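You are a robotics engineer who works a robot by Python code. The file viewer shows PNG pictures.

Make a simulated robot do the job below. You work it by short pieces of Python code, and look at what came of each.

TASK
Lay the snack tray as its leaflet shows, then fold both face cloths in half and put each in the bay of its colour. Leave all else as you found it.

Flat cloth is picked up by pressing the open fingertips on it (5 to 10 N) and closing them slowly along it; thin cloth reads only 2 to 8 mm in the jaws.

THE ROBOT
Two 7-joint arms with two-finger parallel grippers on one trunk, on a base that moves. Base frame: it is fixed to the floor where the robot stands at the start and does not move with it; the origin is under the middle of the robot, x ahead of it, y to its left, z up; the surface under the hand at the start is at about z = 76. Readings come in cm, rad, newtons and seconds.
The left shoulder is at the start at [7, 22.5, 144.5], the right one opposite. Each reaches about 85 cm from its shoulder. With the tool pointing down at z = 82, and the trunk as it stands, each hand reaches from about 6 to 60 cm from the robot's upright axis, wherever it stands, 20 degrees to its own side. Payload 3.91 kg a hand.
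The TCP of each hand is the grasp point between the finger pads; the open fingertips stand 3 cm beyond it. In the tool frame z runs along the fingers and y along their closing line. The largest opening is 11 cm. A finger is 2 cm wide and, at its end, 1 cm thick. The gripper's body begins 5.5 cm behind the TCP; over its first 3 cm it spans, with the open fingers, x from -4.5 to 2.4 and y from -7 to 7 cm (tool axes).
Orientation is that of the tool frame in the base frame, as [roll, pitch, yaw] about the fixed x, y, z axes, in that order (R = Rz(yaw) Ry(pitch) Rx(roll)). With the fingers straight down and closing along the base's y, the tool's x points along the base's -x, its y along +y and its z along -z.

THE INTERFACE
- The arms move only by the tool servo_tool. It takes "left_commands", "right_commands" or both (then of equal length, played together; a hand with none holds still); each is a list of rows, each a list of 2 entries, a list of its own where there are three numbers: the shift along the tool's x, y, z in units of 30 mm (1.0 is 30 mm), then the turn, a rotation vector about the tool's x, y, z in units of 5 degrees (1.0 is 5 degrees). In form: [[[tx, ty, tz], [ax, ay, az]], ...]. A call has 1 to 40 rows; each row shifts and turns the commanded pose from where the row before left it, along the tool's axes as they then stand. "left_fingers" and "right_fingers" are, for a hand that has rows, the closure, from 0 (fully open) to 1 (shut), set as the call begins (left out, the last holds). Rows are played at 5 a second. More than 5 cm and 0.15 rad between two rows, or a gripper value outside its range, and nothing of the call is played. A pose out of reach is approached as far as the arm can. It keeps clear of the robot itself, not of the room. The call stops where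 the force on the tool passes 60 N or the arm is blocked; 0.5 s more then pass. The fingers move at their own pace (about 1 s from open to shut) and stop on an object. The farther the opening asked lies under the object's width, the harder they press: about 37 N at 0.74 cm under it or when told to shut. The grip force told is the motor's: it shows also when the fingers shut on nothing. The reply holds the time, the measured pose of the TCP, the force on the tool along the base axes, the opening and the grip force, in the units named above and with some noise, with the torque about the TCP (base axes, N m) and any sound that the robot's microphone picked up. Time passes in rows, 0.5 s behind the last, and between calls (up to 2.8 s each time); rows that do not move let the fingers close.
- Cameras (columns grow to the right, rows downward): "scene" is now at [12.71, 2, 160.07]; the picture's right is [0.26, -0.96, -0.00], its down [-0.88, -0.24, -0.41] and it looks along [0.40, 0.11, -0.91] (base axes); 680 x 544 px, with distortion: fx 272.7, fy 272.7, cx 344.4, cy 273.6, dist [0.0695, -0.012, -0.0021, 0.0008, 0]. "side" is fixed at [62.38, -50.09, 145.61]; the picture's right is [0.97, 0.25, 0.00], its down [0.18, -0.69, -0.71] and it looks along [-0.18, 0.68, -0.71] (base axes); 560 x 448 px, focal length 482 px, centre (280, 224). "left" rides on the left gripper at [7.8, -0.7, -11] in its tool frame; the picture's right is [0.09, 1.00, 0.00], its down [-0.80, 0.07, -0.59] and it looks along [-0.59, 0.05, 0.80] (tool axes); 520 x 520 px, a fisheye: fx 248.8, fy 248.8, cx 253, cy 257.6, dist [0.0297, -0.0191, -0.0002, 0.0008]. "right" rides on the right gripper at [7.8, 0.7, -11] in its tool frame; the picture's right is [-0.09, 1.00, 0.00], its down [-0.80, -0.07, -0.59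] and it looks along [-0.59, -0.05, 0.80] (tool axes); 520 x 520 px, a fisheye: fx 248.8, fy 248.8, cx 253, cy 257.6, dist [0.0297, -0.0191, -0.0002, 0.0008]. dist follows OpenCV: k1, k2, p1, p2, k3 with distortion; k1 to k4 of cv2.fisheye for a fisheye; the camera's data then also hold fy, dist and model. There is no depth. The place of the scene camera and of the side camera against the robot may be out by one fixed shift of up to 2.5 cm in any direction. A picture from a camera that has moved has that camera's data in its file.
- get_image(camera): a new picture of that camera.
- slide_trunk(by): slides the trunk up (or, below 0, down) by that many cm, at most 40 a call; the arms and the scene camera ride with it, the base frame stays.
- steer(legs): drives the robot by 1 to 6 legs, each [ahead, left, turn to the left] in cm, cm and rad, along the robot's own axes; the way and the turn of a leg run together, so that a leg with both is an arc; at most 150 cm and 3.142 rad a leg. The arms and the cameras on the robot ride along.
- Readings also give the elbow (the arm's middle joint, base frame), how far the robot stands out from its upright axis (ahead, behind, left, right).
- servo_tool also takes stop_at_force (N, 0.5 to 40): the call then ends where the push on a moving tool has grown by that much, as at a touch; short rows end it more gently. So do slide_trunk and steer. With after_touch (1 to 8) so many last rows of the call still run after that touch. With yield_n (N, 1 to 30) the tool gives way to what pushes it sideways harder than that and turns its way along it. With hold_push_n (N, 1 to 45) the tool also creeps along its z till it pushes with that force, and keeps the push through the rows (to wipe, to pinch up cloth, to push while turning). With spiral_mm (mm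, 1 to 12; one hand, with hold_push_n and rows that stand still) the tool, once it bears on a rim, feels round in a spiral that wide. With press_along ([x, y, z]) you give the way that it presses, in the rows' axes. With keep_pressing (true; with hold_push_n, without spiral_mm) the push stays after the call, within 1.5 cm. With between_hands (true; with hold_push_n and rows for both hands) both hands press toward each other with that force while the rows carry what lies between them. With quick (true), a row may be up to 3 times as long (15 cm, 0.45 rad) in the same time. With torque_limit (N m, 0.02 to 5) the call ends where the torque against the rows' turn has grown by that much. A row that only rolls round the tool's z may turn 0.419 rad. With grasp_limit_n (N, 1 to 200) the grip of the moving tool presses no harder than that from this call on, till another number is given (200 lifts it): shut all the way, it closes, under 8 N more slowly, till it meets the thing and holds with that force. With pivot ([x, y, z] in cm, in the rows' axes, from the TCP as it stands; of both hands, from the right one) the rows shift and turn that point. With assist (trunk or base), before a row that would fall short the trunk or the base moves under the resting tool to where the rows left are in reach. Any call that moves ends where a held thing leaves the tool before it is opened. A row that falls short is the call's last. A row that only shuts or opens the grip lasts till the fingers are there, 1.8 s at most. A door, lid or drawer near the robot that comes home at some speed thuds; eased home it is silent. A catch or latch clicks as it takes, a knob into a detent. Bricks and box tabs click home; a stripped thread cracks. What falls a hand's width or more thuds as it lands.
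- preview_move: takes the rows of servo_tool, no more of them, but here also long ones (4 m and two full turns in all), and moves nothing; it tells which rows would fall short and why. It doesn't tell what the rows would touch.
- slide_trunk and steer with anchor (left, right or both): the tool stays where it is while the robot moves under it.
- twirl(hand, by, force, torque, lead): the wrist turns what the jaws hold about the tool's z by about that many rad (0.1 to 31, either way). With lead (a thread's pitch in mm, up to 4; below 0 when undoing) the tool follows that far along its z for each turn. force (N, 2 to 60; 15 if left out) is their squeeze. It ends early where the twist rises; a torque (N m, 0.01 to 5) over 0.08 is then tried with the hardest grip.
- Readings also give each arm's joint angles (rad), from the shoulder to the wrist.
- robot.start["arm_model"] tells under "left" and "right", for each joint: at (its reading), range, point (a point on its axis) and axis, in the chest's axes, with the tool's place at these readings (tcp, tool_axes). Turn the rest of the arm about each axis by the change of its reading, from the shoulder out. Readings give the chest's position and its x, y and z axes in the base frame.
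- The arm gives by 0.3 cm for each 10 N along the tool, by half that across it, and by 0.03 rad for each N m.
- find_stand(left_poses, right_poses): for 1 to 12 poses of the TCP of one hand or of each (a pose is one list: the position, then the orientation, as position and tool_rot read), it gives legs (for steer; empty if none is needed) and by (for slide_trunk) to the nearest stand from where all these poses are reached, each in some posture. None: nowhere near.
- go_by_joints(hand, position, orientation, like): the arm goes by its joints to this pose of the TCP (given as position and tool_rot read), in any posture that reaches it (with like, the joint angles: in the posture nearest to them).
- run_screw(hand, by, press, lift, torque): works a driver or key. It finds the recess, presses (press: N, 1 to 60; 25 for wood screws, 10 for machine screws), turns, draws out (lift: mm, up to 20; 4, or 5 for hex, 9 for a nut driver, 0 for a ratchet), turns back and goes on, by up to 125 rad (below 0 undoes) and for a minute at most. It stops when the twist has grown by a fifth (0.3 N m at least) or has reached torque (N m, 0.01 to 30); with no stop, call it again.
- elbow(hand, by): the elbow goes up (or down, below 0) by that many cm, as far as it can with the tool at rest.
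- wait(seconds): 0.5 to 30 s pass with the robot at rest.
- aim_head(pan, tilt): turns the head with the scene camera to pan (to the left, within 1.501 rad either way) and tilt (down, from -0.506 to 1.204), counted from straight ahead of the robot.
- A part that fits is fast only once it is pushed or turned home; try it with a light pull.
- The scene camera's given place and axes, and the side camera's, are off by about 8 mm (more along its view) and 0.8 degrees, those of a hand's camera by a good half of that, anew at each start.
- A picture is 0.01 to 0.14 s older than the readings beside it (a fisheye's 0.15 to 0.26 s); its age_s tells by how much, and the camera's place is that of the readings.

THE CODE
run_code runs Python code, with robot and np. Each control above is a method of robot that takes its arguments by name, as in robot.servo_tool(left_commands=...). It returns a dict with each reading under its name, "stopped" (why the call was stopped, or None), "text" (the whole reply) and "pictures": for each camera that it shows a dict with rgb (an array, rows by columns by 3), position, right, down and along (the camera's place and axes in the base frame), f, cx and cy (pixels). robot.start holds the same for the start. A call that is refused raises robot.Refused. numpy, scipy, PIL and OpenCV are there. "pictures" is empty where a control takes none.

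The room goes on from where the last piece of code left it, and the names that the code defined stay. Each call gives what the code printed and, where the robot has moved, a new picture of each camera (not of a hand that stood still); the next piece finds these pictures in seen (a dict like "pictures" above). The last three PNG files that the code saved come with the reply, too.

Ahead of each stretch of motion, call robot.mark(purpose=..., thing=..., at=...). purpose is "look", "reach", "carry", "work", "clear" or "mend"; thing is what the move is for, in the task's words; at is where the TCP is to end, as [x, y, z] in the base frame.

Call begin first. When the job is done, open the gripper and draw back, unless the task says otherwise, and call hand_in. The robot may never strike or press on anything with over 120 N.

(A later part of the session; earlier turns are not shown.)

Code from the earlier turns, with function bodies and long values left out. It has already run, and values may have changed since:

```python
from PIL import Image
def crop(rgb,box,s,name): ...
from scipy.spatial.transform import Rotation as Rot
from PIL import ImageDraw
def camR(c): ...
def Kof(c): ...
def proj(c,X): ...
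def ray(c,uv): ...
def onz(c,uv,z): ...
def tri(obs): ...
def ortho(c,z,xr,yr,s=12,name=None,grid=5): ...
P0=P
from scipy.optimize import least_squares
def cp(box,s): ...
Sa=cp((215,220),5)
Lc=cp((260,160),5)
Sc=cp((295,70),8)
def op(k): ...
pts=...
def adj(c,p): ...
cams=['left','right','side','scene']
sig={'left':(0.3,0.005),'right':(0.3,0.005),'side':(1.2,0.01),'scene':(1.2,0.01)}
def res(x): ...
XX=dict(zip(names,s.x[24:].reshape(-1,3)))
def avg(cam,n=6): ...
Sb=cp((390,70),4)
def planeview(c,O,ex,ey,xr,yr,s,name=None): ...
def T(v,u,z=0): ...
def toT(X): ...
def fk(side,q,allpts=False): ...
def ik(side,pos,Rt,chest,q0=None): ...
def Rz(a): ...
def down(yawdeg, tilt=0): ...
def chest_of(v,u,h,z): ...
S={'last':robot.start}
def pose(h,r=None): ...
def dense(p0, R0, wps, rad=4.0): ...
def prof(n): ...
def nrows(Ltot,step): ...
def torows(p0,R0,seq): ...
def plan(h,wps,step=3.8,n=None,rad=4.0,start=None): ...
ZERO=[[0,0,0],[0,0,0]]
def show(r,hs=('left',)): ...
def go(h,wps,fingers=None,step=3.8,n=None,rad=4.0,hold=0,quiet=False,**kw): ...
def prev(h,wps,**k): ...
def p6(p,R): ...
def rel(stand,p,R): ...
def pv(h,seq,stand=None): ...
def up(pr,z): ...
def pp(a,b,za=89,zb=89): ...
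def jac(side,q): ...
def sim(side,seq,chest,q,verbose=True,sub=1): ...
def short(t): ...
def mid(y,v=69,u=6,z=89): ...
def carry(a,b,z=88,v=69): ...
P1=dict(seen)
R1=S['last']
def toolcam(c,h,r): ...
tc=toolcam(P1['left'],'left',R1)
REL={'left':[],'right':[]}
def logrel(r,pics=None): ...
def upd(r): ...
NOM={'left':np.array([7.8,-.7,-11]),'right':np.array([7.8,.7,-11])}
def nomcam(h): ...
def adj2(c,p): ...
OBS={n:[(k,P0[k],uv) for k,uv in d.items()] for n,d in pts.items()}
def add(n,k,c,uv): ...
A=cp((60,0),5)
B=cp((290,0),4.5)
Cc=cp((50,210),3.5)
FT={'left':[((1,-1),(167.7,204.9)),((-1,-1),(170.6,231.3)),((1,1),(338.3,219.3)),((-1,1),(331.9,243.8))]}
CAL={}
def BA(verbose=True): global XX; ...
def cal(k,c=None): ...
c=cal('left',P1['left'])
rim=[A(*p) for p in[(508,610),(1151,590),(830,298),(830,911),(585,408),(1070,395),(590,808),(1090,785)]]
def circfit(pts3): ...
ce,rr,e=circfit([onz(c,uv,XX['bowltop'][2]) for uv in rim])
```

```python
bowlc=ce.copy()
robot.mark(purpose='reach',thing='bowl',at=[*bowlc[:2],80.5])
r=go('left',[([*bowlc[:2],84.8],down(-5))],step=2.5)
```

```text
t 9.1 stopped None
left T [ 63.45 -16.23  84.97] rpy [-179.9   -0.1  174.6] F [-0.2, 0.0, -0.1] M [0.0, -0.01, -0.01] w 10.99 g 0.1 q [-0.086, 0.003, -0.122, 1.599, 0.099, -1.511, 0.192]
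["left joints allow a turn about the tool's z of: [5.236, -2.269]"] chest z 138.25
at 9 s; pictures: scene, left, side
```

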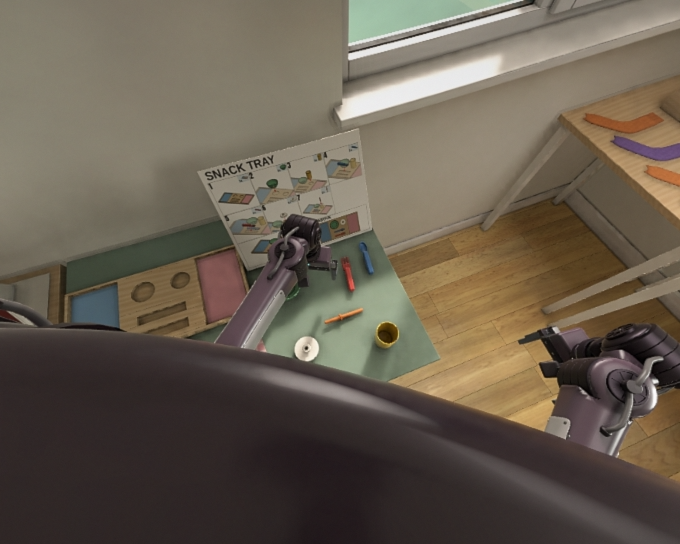

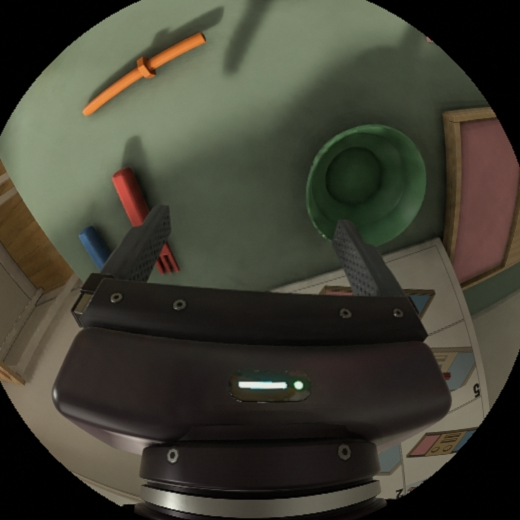

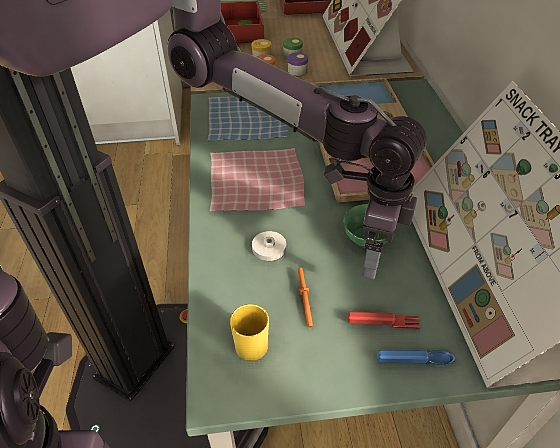

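```python
P2=dict(seen); print(r['text'])
n2=robot.get_image(camera='left')['pictures']['left']
print(np.abs(n2['rgb'].astype(int)-P2['left']['rgb']).mean())
crop(n2['rgb'],(290,90,520,300),6,'a.png')
crop(n2['rgb'],(60,10,260,290),5,'b.png')
d=np.abs(P2['side']['rgb'].astype(int)-P1['side']['rgb']).sum(2).clip(0,255).astype(np.uint8)
Image.fromarray(np.hstack([np.dstack([d]*3),P2['side']['rgb']])).save('c.png')
```

```text
clock: 9.1
left_position: [65.05, 7.59, 84.97]
left_tool_rot: [-3.14, -0.002, 3.048]
left_force: [-0.2, 0.0, -0.1]
left_moment: [0.0, -0.01, -0.01]
left_width: 10.99
left_gripper_force: 0.1
left_joint angles: [-0.086, 0.003, -0.122, 1.599, 0.099, -1.511, 0.192]
left_elbow: [31.27, 20.42, 108.31]
right_position: [39.09, -42.06, 93.7]
right_tool_rot: [-3.141, -0.003, 1.837]
right_force: [-1.5, 0.5, -0.1]
right_moment: [0.02, 0.01, 0.01]
right_width: 11.01
right_gripper_force: 0.1
right_joint angles: [-0.372, -0.096, 0.38, 2.093, 0.36, -1.724, 0.3]
right_elbow: [12.22, -18.76, 109.53]
left joints allow a turn about the tool's z of: [5.236, -2.269]
trunk travel left (down, up): [-87.7, 6.3]
robot x, y, heading: [19.39, 0.25, -0.257]
stands out: [46.9, 26.5, 28.0, 41.4]
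chest position: [19.78, 0.22, 138.25]
chest axes: [[0.9662, -0.2578, -0.002], [0.2578, 0.9662, 0.0004], [0.0019, -0.0009, 1.0]]
head pan, tilt: [0.265, 1.141]
7.178089250493096
at 9 s; pictures: a.png, b.png, c.png
```

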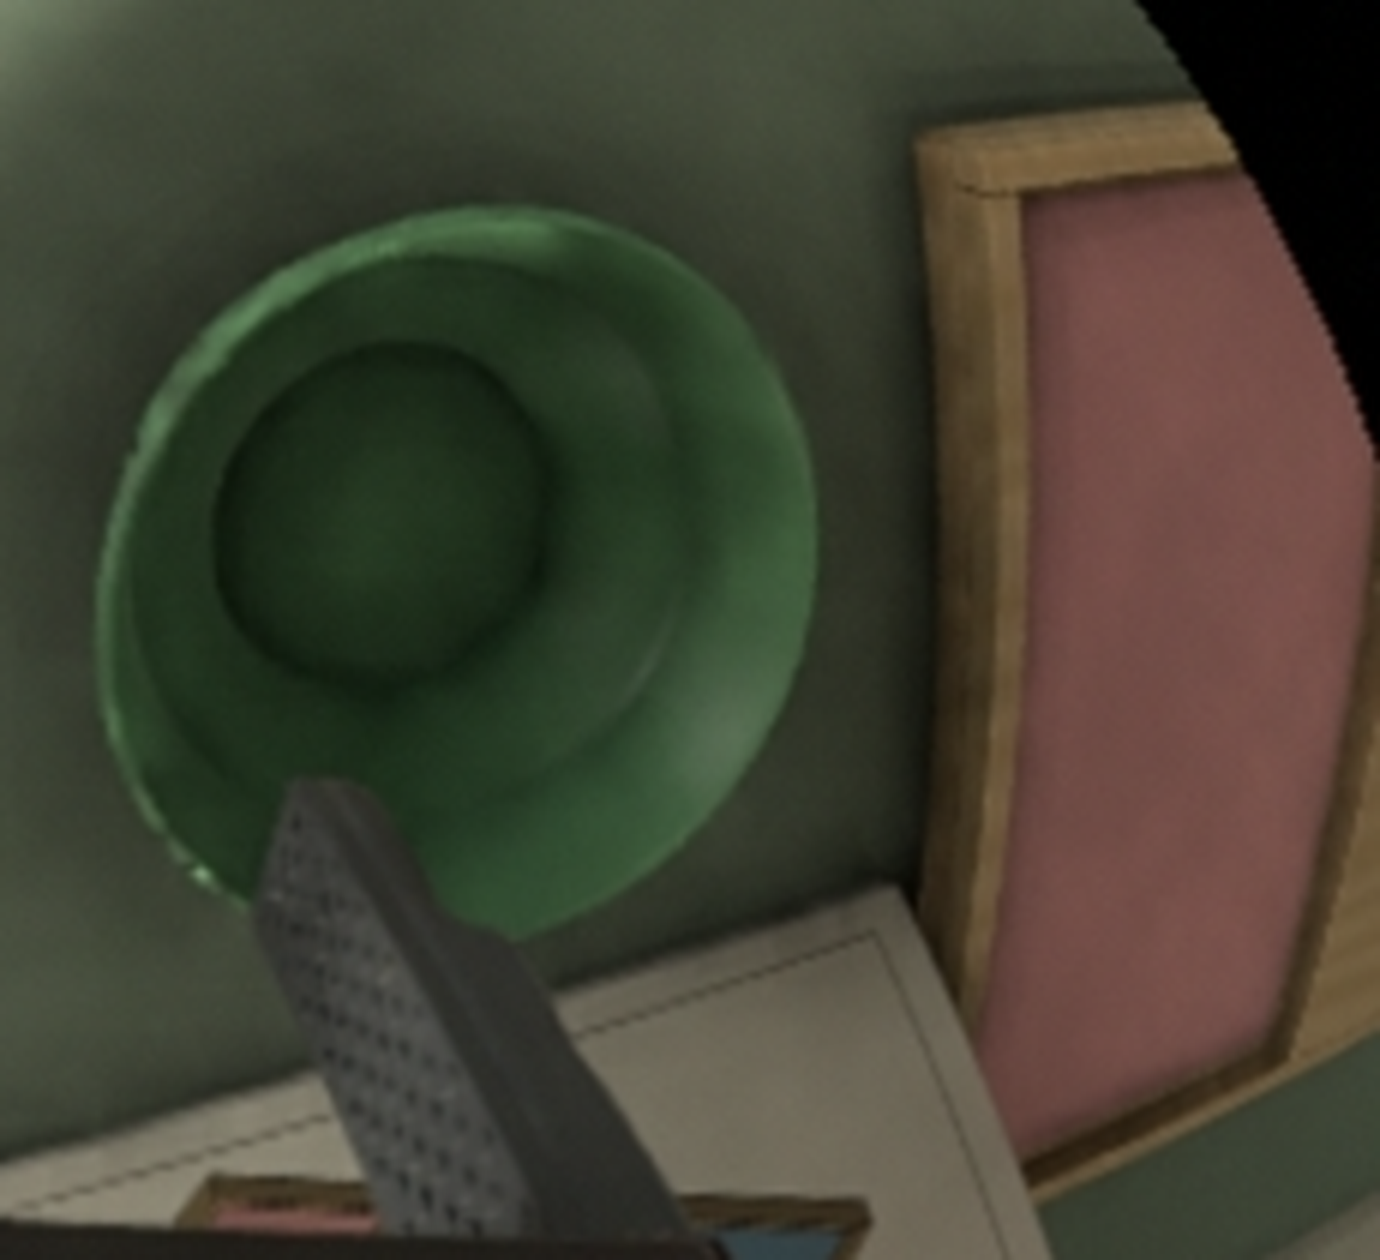

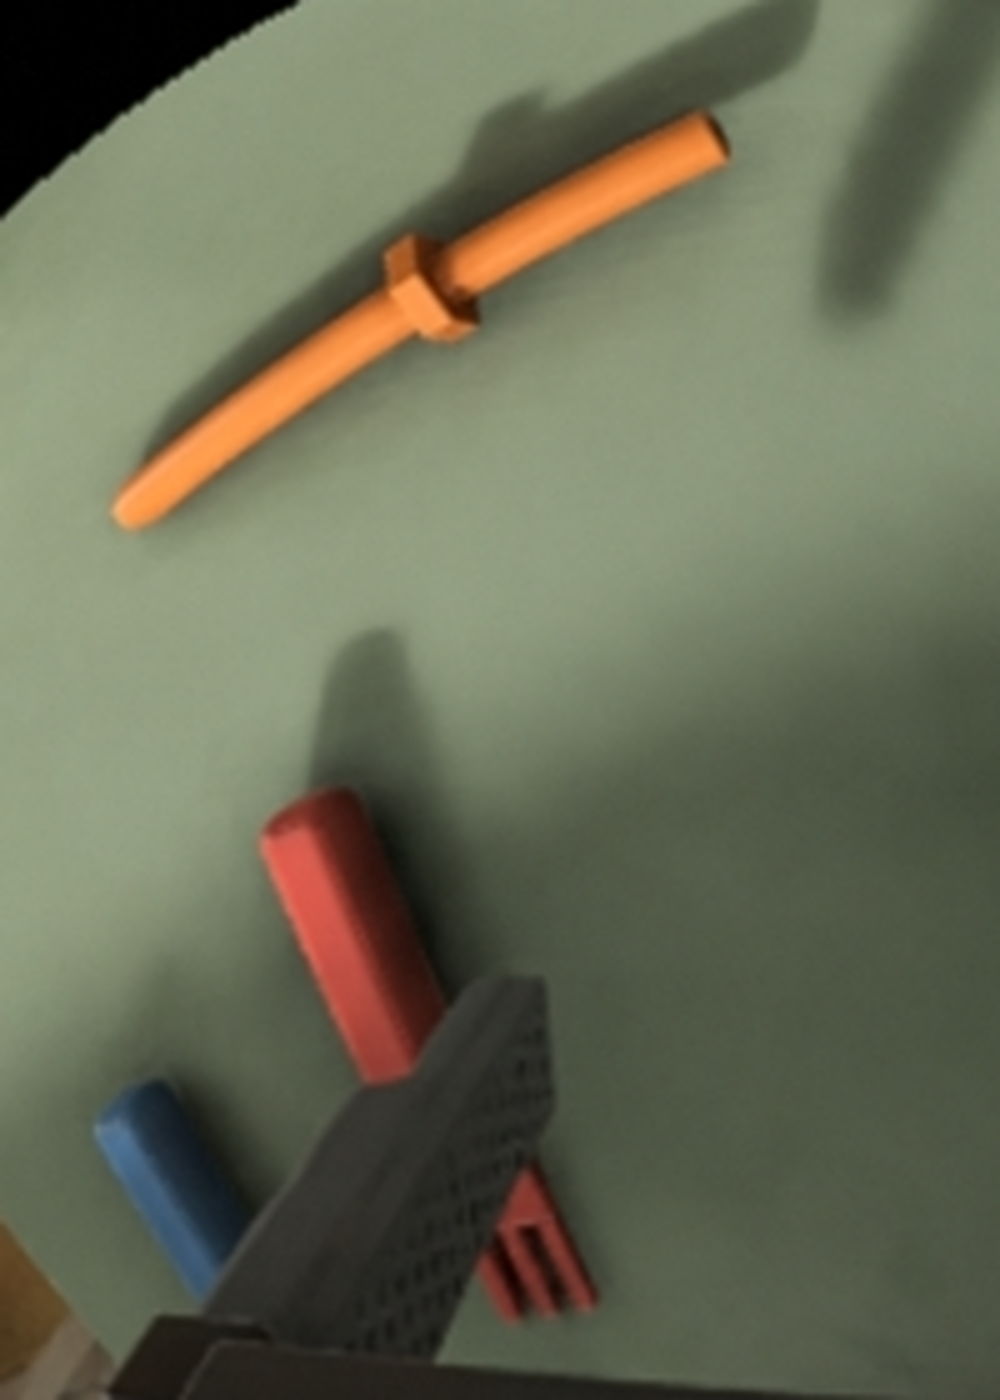

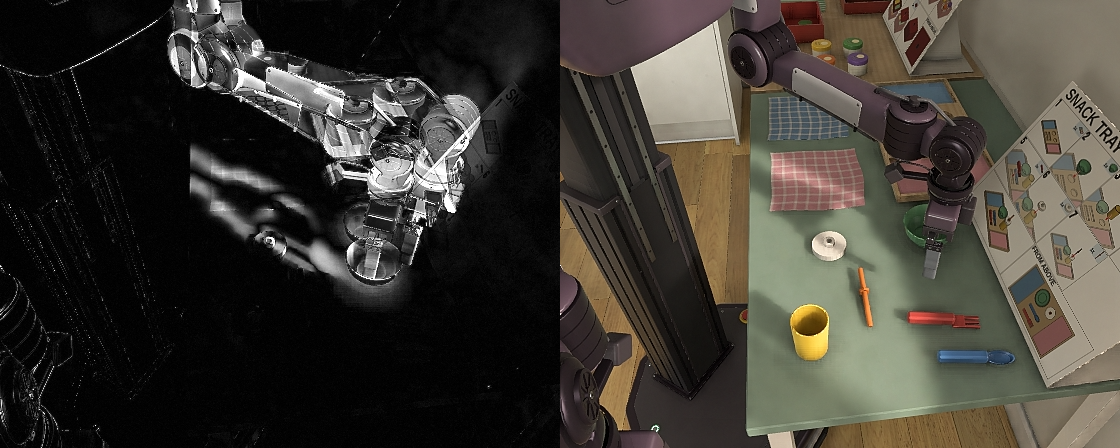

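```python
A2=cp((290,90),6); B2=cp((60,10),5)
add('strawL','left',n2,B2(716,133)); add('strawR','left',n2,B2(127,515)); add('collar','left',n2,B2(432,288))
add('leafBL','left',n2,A2(897,883)); add('pbayNR','left',n2,A2(1020,193)); add('pbayFL','left',n2,A2(1293,1060))
add('leafIn','left',n2,A2(877,932)); add('leafIn','left',P1['left'],B(632,686))
add('trayNRb','left',n2,A2(915,140)); add('trayNRb','left',P1['left'],B(466,100)); add('trayNRb','side',P0['side'],Sc(337,1060)); add('trayNRb','left',P0['left'],Lc(48,318))
add('tineL','left',n2,B2(588,1305)); add('tineL','left',P1['left'],A(573,1080)); add('tineL','side',P0['side'],Sa(1019,485))
OLD={id(P0[k]) for k in('left','right','scene')}
def BA(verbose=True,odo=True):
    global XX,ODO
    names=[n for n in OBS if len(OBS[n])>1]
    X0=np.array([tri([(c,uv) for k,c,uv in OBS[n]])[0] for n in names])
    NC={h:nomcam(h) for h in FT}
    def mk(k,c,x):
        i=cams.index(k); d=adj2(c,x[6*i:6*i+6])
        if id(c) in OLD:
            R=Rz(x[28]); d['position']=R@d['position']+np.array([x[26],x[27],0])
            for a in('right','down','along'): d[a]=R@d[a]
        return d
    groups={}
    for j,n in enumerate(names):
        for k,c,uv in OBS[n]: g=groups.setdefault(id(c),[k,c,[],[]]); g[2].append(j); g[3].append(uv)
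    def res(x):
        X=x[29:].reshape(-1,3); r=[]
        for k,c,js,uvs in groups.values(): r+=list(((proj(mk(k,c,x),X[js])-np.array(uvs))/0.5).ravel())
        for h in FT:
            i=cams.index(h); c=adj2(NC[h],x[6*i:6*i+6])
            for (sx,sy),uv in FT[h]: r+=list((proj(c,[sx*x[24],sy*5.5,x[25]])-uv)/0.5)
        r+=[(x[24]-1)/.1,(x[25]-3)/.15]; so=1 if odo else .001
        r+=[x[26]/.5/so,x[27]/.5/so,x[28]/.01/so]
        for n,z in ZK.items(): r.append((X[names.index(n),2]-z[0])/z[1])
        for i,k in enumerate(cams): r+=list(x[6*i:6*i+3]/sig[k][0])+list(x[6*i+3:6*i+6]/sig[k][1])
        return np.array(r)
    s=least_squares(res,np.r_[np.zeros(24),1,3,0,0,0,X0.ravel()],loss='soft_l1',max_nfev=40,x_scale='jac')
    for i,k in enumerate(cams): CAL[k]=s.x[6*i:6*i+6]; print(k,CAL[k][:3],np.degrees(CAL[k][3:]))
    print('cost',s.cost,'tip',s.x[24:26],'odo',s.x[26:28],np.degrees(s.x[28]))
    XX=dict(zip(names,s.x[29:].reshape(-1,3)))
    if verbose:
        for n in names: print(n,toT(XX[n]),' '.join('%s:%.1f'%(k[:2],np.linalg.norm(proj(mk(k,c,s.x),XX[n])-uv)) for k,c,uv in OBS[n]))
ZK={}
sig={'left':(0.4,0.006),'right':(0.4,0.006),'side':(1.2,0.01),'scene':(1.2,0.01)}
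BA()
c=cal('left',n2)
rim2=[A2(*p) for p in[(96,620),(818,530),(505,203),(200,350),(740,320),(700,830),(160,840),(560,925),(330,240)]]
ce,rr,e=circfit([onz(c,uv,XX['bowltop'][2]) for uv in rim2]); print(toT(ce),rr,e)
ce1,rr,e=circfit([onz(cal('left',P1['left']),uv,XX['bowltop'][2]) for uv in rim]); print(toT(ce1),rr,e)
```

```text
left [-0.07 -0.    0.13] [ 0.12 -0.15  0.23]
right [ 0.29 -0.07 -0.78] [-0.24  0.32  0.02]
side [-0.08  0.86  1.01] [ 0.42 -0.43 -0.27]
scene [ 0.31 -0.34  1.08] [-0.12 -0.39 -0.18]
cost 37.746521243233786 tip [0.97 3.  ] odo [0.01 0.01] 0.0956329830919227
lidhole [45.65 -8.02 77.61] le:0.1 ri:0.2 si:0.3 sc:0.4 sc:0.6
strawL [ 50.5  -14.97  77.13] le:0.2 ri:0.2 si:0.2 sc:0.6 le:0.3 sc:0.4 le:0.2
strawR [ 50.53 -26.52  76.27] le:0.3 ri:0.5 si:0.9 sc:0.5 le:0.3 sc:0.9 le:0.4
collar [ 50.53 -19.72  76.76] le:0.3 si:0.4 sc:0.3 le:0.5 sc:0.5 le:0.3
pinkFR [54.12  2.8  75.77] le:0.3 ri:0.4 si:0.7 sc:0.4 sc:0.5
pinkNR [34.44  3.49 75.75] le:0.3 ri:0.3 sc:0.3
pinkFL [54.61 22.31 75.96] le:0.0 ri:0.0
pinkNL [35.12 23.35 75.37] le:0.2 si:0.3
blueFL [54.13 47.57 75.19] si:0.5 sc:1.8
tabNR [ 30.65 -41.23  74.9 ] ri:0.3 si:0.1 sc:0.9
pbayNR [61.73  3.46 77.53] le:0.3 si:0.5 sc:0.4 le:0.1
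pbayNL [61.62 15.32 77.58] le:0.1 si:0.2 ri:0.3 sc:0.3
bowlrec [77.96 30.55 77.12] le:0.5 si:0.3 sc:0.4 sc:0.2
slot1NL [63.16 32.67 77.07] le:0.1 si:0.2
slot2NL [68.   32.37 77.37] le:0.2 si:0.1 sc:0.3
slot1NR [62.99 19.79 77.46] le:0.1 si:0.2
slot2NR [67.94 19.87 77.4 ] le:0.5 si:0.1 sc:0.9
bbayFR [83.9  37.17 76.86] le:0.6 si:0.5 sc:0.1 sc:0.8
bbayFL [83.97 49.02 76.84] le:0.3 si:1.2 sc:0.4
cuptop [ 40.61 -28.77  83.26] ri:0.2 si:0.3 sc:0.3
bowltop [ 63.3  -16.3   79.65] si:0.2 sc:0.2 le:0.2 sc:0.6
leafBR [ 74.7  -40.21  76.59] si:0.0 sc:0.0
leafBL [74.75  1.87 76.06] le:0.4 si:0.7 le:0.4
pbayFL [83.6  15.4  77.63] le:0.9 si:0.2 sc:0.4 le:1.2
cuprec [77.82 20.4  77.47] sc:0.0 si:0.0
leafIn [75.02  0.87 76.85] le:0.5 le:0.4
trayNRb [61.09  2.65 75.96] le:0.2 le:0.2 si:0.7 le:0.3
tineL [ 68.62 -26.87  76.25] le:0.2 le:0.5 si:0.4
[65.05 -7.52 79.65] 5.087380081592851 0.042958309007621494
[ 63.35 -16.44  79.65] 5.052246185360906 0.020591234281797016
at 9 s; pictures: none, as the robot has not moved
```

```python
bowlc=ce.copy()
robot.mark(purpose='reach',thing='bowl',at=[*bowlc[:2],80.5])
r=go('left',[([*bowlc[:2],84.2],down(3))],step=2.5)
def circ(ce,r,n=60): a=np.linspace(0,2*np.pi,n); return np.array(ce)+r*np.c_[np.cos(a),np.sin(a),0*a]
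def overlay(c,curves,box,s,name,dots=False):
    im=Image.fromarray(c['rgb']).crop(box); im=im.resize((int(im.width*s),int(im.height*s)),Image.LANCZOS); d=ImageDraw.Draw(im)
    for cv in curves:
        uv=(proj(c,np.atleast_2d(cv))+.5-np.array(box[:2]))*s
        for x,y in uv: d.ellipse([x-1.5,y-1.5,x+1.5,y+1.5],fill=(255,0,255))
    im.save(name)
n3=robot.get_image(camera='left')['pictures']['left']
overlay(cal('left',n3),[circ(bowlc,5.07)],(140,90,380,310),5,'a.png')
```

```text
t 10.8 stopped None
left T [65.09 -7.46 84.09] rpy [-179.8    0.1 -177.1] F [-0.6, -0.4, -0.6] M [0.01, -0.05, -0.02] w 10.99 g 0.0 q [-0.204, -0.037, 0.122, 1.688, 0.072, -1.478, 0.113]
["left joints allow a turn about the tool's z of: [5.061, -2.269]"] chest z 138.25
at 11 s; pictures: scene, left, side, a.png
```

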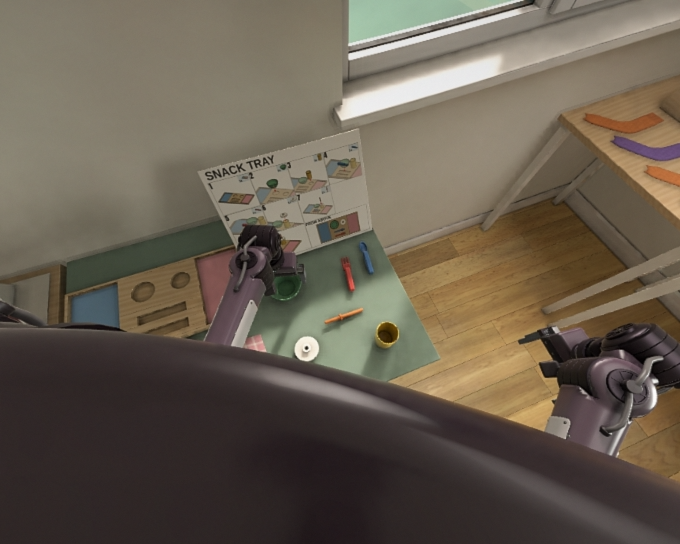

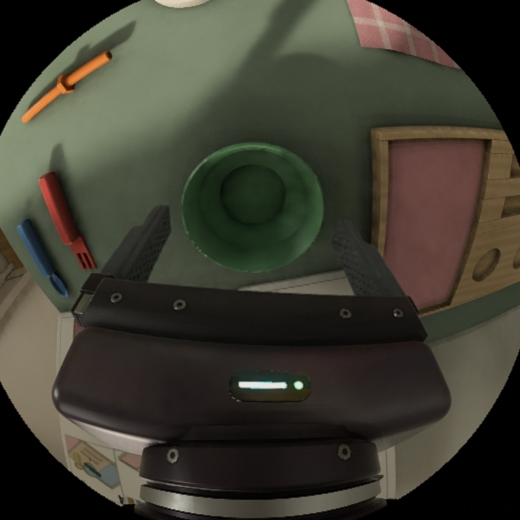

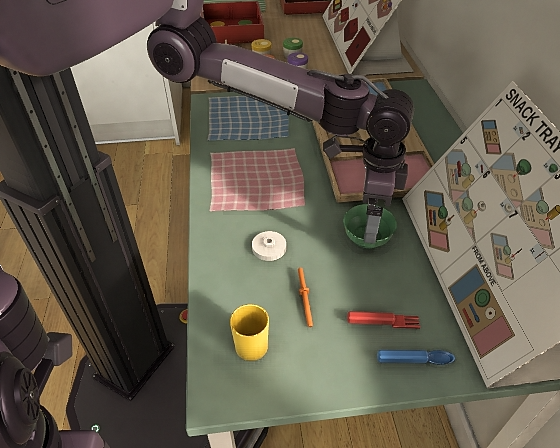

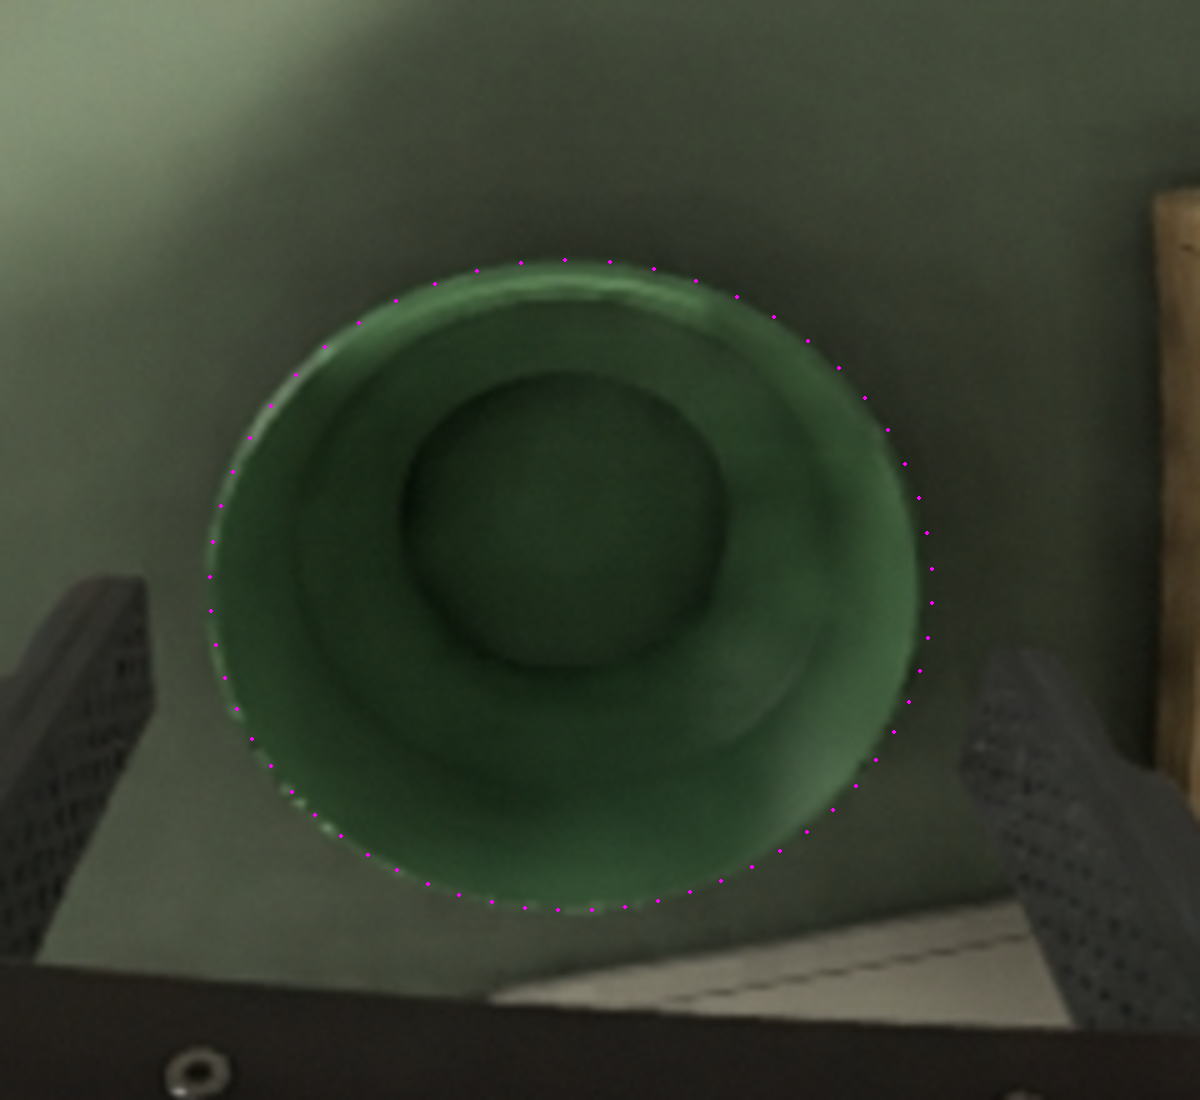

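```python
def cam(h): return robot.get_image(camera=h)['pictures'][h]
def tpose(h,c=None):
    c=c or cam(h); n=nomcam(h); R=camR(c).T@camR(n); R=Rot.from_matrix(R).as_matrix()
    return np.array(c['position'])-R@n['position'],R
print(nomcam('left')['position'],len(REL['left']),np.std([x[0] for x in REL['left']],0))
print(toT(tpose('left')[0]))
def go(h,wps,fingers=None,step=3.8,n=None,rad=4.0,hold=0,quiet=False,check=True,**kw):
    rows=plan(h,wps,step,n,rad,start=tpose(h))+[ZERO]*hold
    if check:
        t=robot.preview_move(**{h+'_commands':rows})['text']
        if 'every row' not in t: raise RuntimeError(t)
    a={h+'_commands':rows}
    if fingers is not None: a[h+'_fingers']=float(fingers)
    r=upd(robot.servo_tool(**a,**kw))
    if not quiet: show(r,(h,))
    return r
def grip(h,f,n=1,**kw):
    r=upd(robot.servo_tool(**{h+'_commands':[ZERO]*n,h+'_fingers':float(f)},**kw)); show(r,(h,)); return r
bowlc=bowlc+np.array([0,-.1,0])
r=go('left',[([*bowlc[:2],80.8],down(3))],step=1.2,stop_at_force=4)
if r['stopped'] is None: r=grip('left',1,grasp_limit_n=15)
```

```text
[  7.75  -0.65 -11.05] 2 [0.   0.14 0.06]
[64.95 -7.5  84.14]
t 12.6 stopped None
left T [64.94 -7.67 80.79] rpy [ 179.6   -0.1 -177.1] F [0.0, -0.2, 0.4] M [-0.01, -0.02, -0.03] w 10.99 g 0.1 q [-0.178, -0.028, 0.112, 1.569, 0.077, -1.389, 0.12]
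["left joints allow a turn about the tool's z of: [5.236, -1.396]"] chest z 138.25
t 13.7 stopped None
left T [64.98 -7.69 80.77] rpy [ 179.5    0.4 -177.2] F [0.5, 0.2, 0.4] M [-0.03, 0.0, 0.02] w 9.91 g 12.0 q [-0.183, -0.028, 0.112, 1.573, 0.079, -1.382, 0.12]
["left joints allow a turn about the tool's z of: [5.236, -1.396]"] chest z 138.18
at 14 s; pictures: scene, left, side
```

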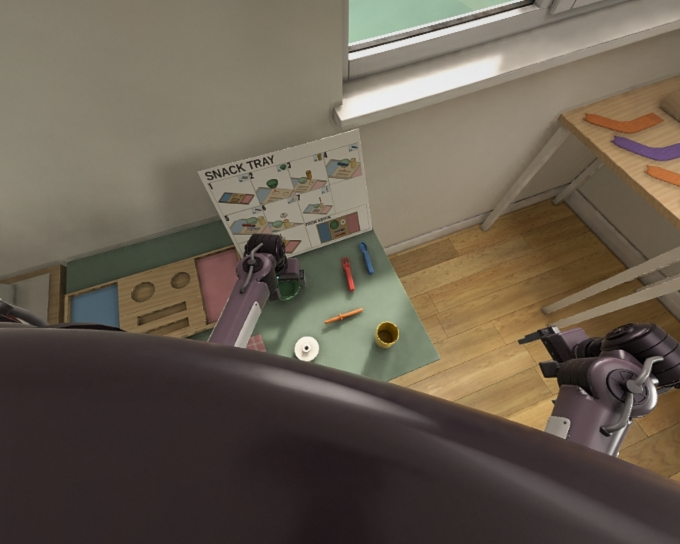

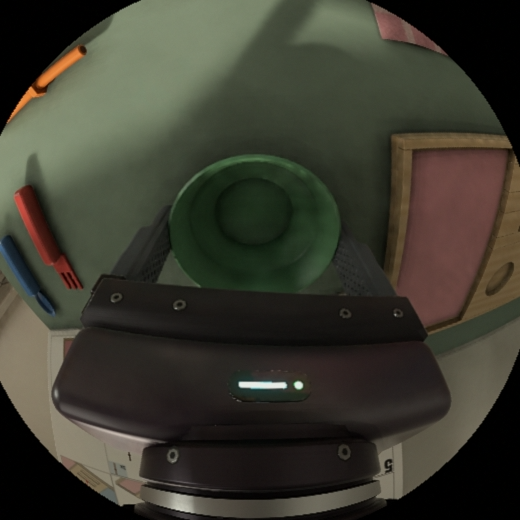

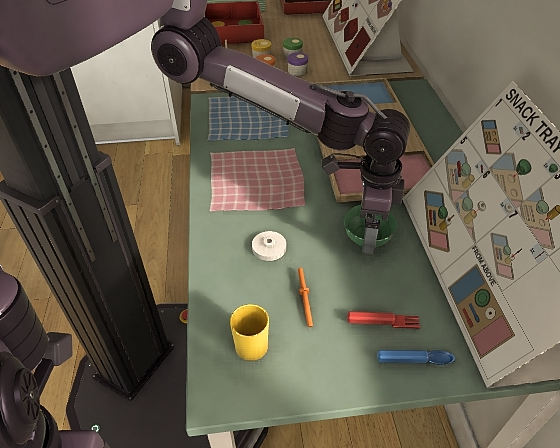

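```python
def upd(r):
    if 'left_position' in r:
        S['last']=r
        for h in('left','right'): logrel(r,{h:cam(h)})
    return r
upd(S['last'])
g0=cam('left'); pg=tpose('left',g0)
robot.mark(purpose='carry',thing='bowl',at=T(77.9,30.5,81.5).tolist())
r=go('left',[(np.r_[pg[0][:2],86.3],down(3)),(T(75,19.5,86.3),down(18))],step=3.3,rad=3)
n4=cam('left')
crop(n4['rgb'],(260,0,520,300),4.5,'a.png')
```

```text
t 17.2 stopped None
left T [74.86 19.4  86.1 ] rpy [-179.7   -0.3 -162.1] F [-0.1, 0.8, 0.2] M [-0.01, 0.0, 0.0] w 9.9 g 14.4 q [0.03, 0.04, 0.953, 1.491, -0.08, -1.545, -0.298]
["left joints allow a turn about the tool's z of: [4.887, -5.934]"] chest z 138.2
at 17 s; pictures: scene, left, side, a.png
```

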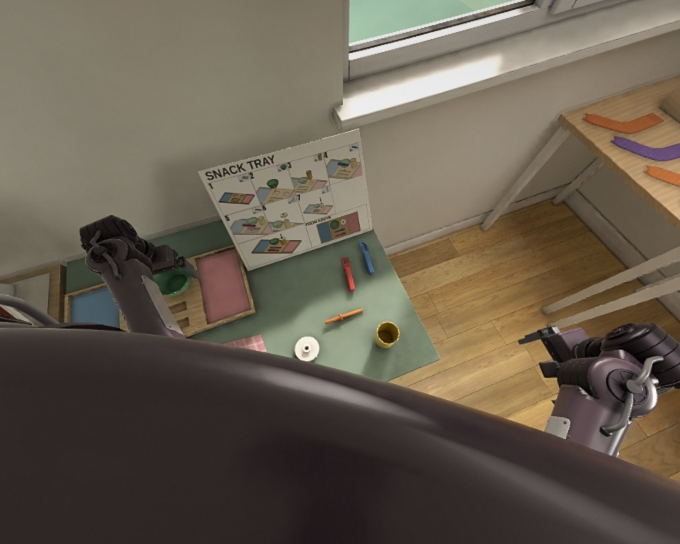

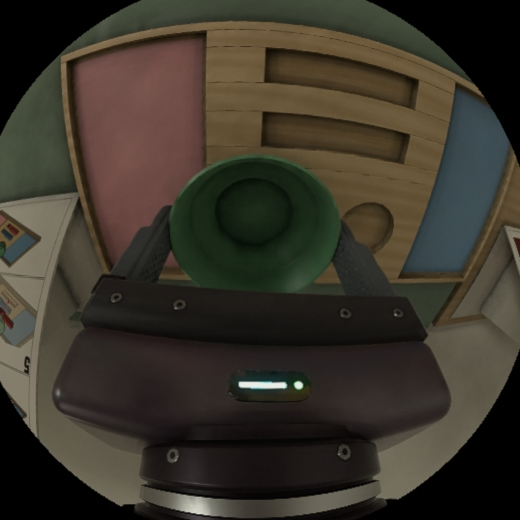

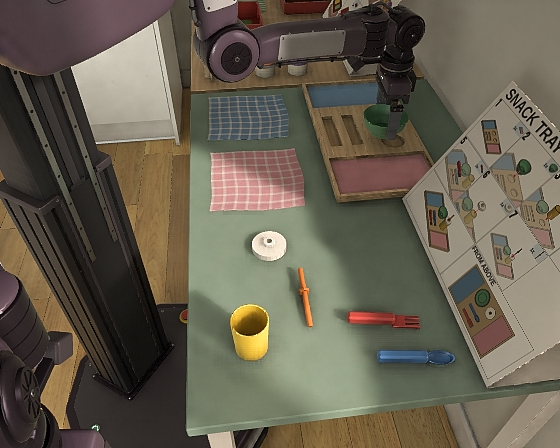

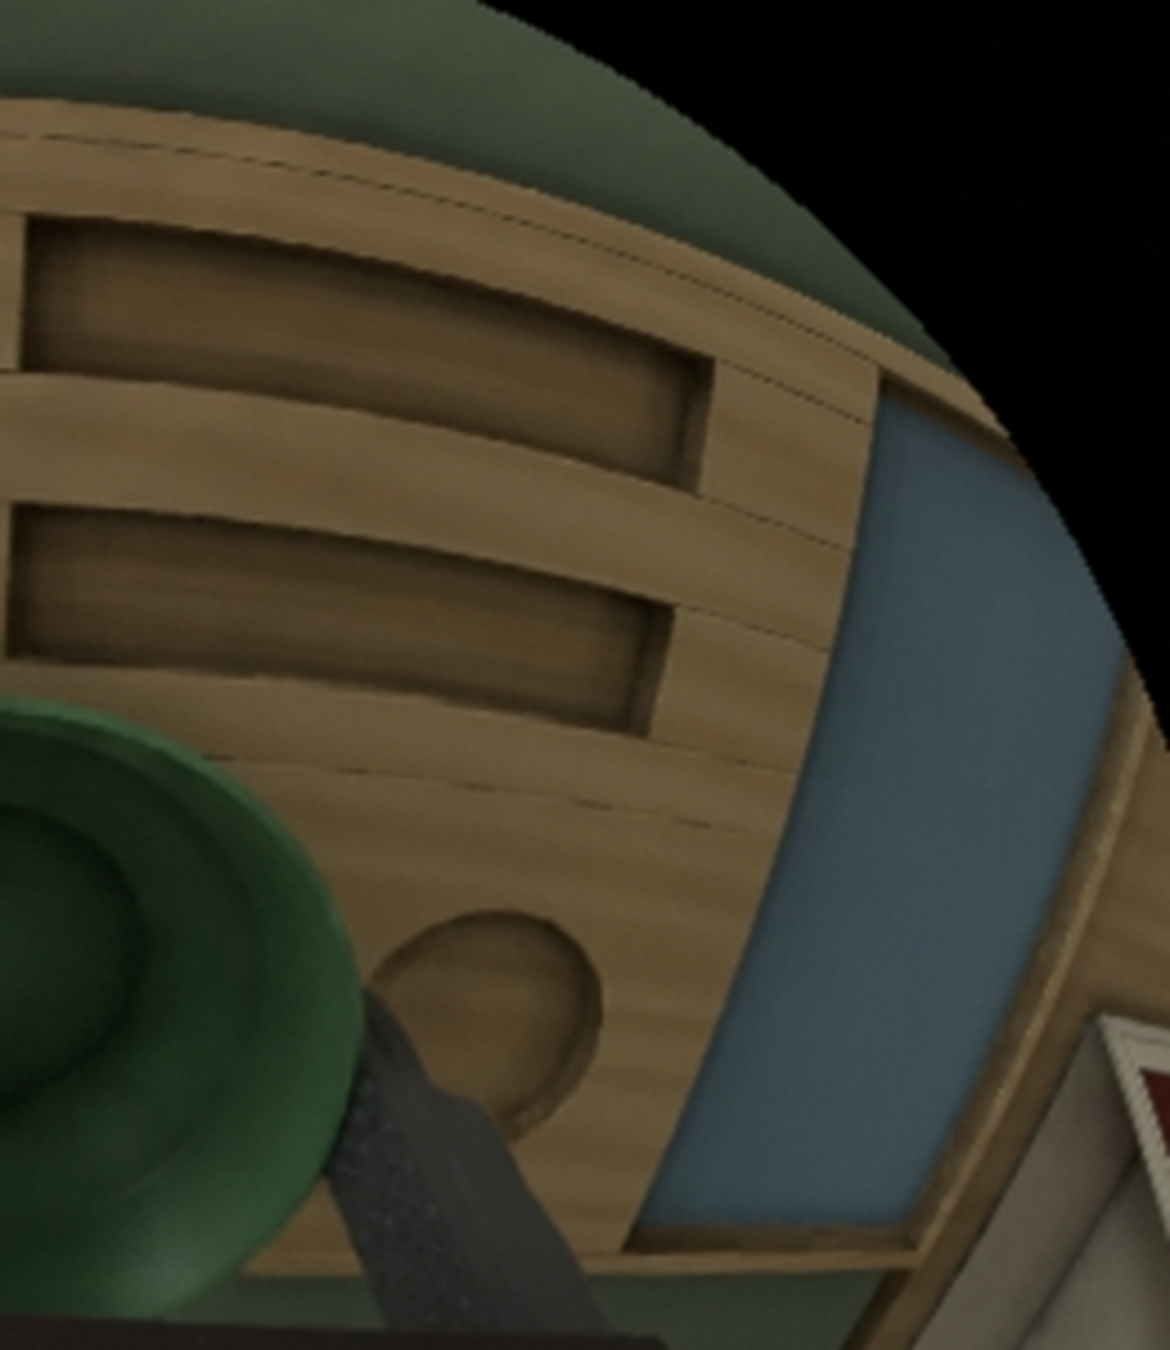

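```python
crop(n4['rgb'],(40,10,280,310),4.5,'a.png')
crop(g0['rgb'],(370,110,520,350),5.5,'b.png')
crop(n3['rgb'],(350,110,520,330),6,'c.png')
```

```text
at 17 s; pictures: a.png, b.png, c.png
```

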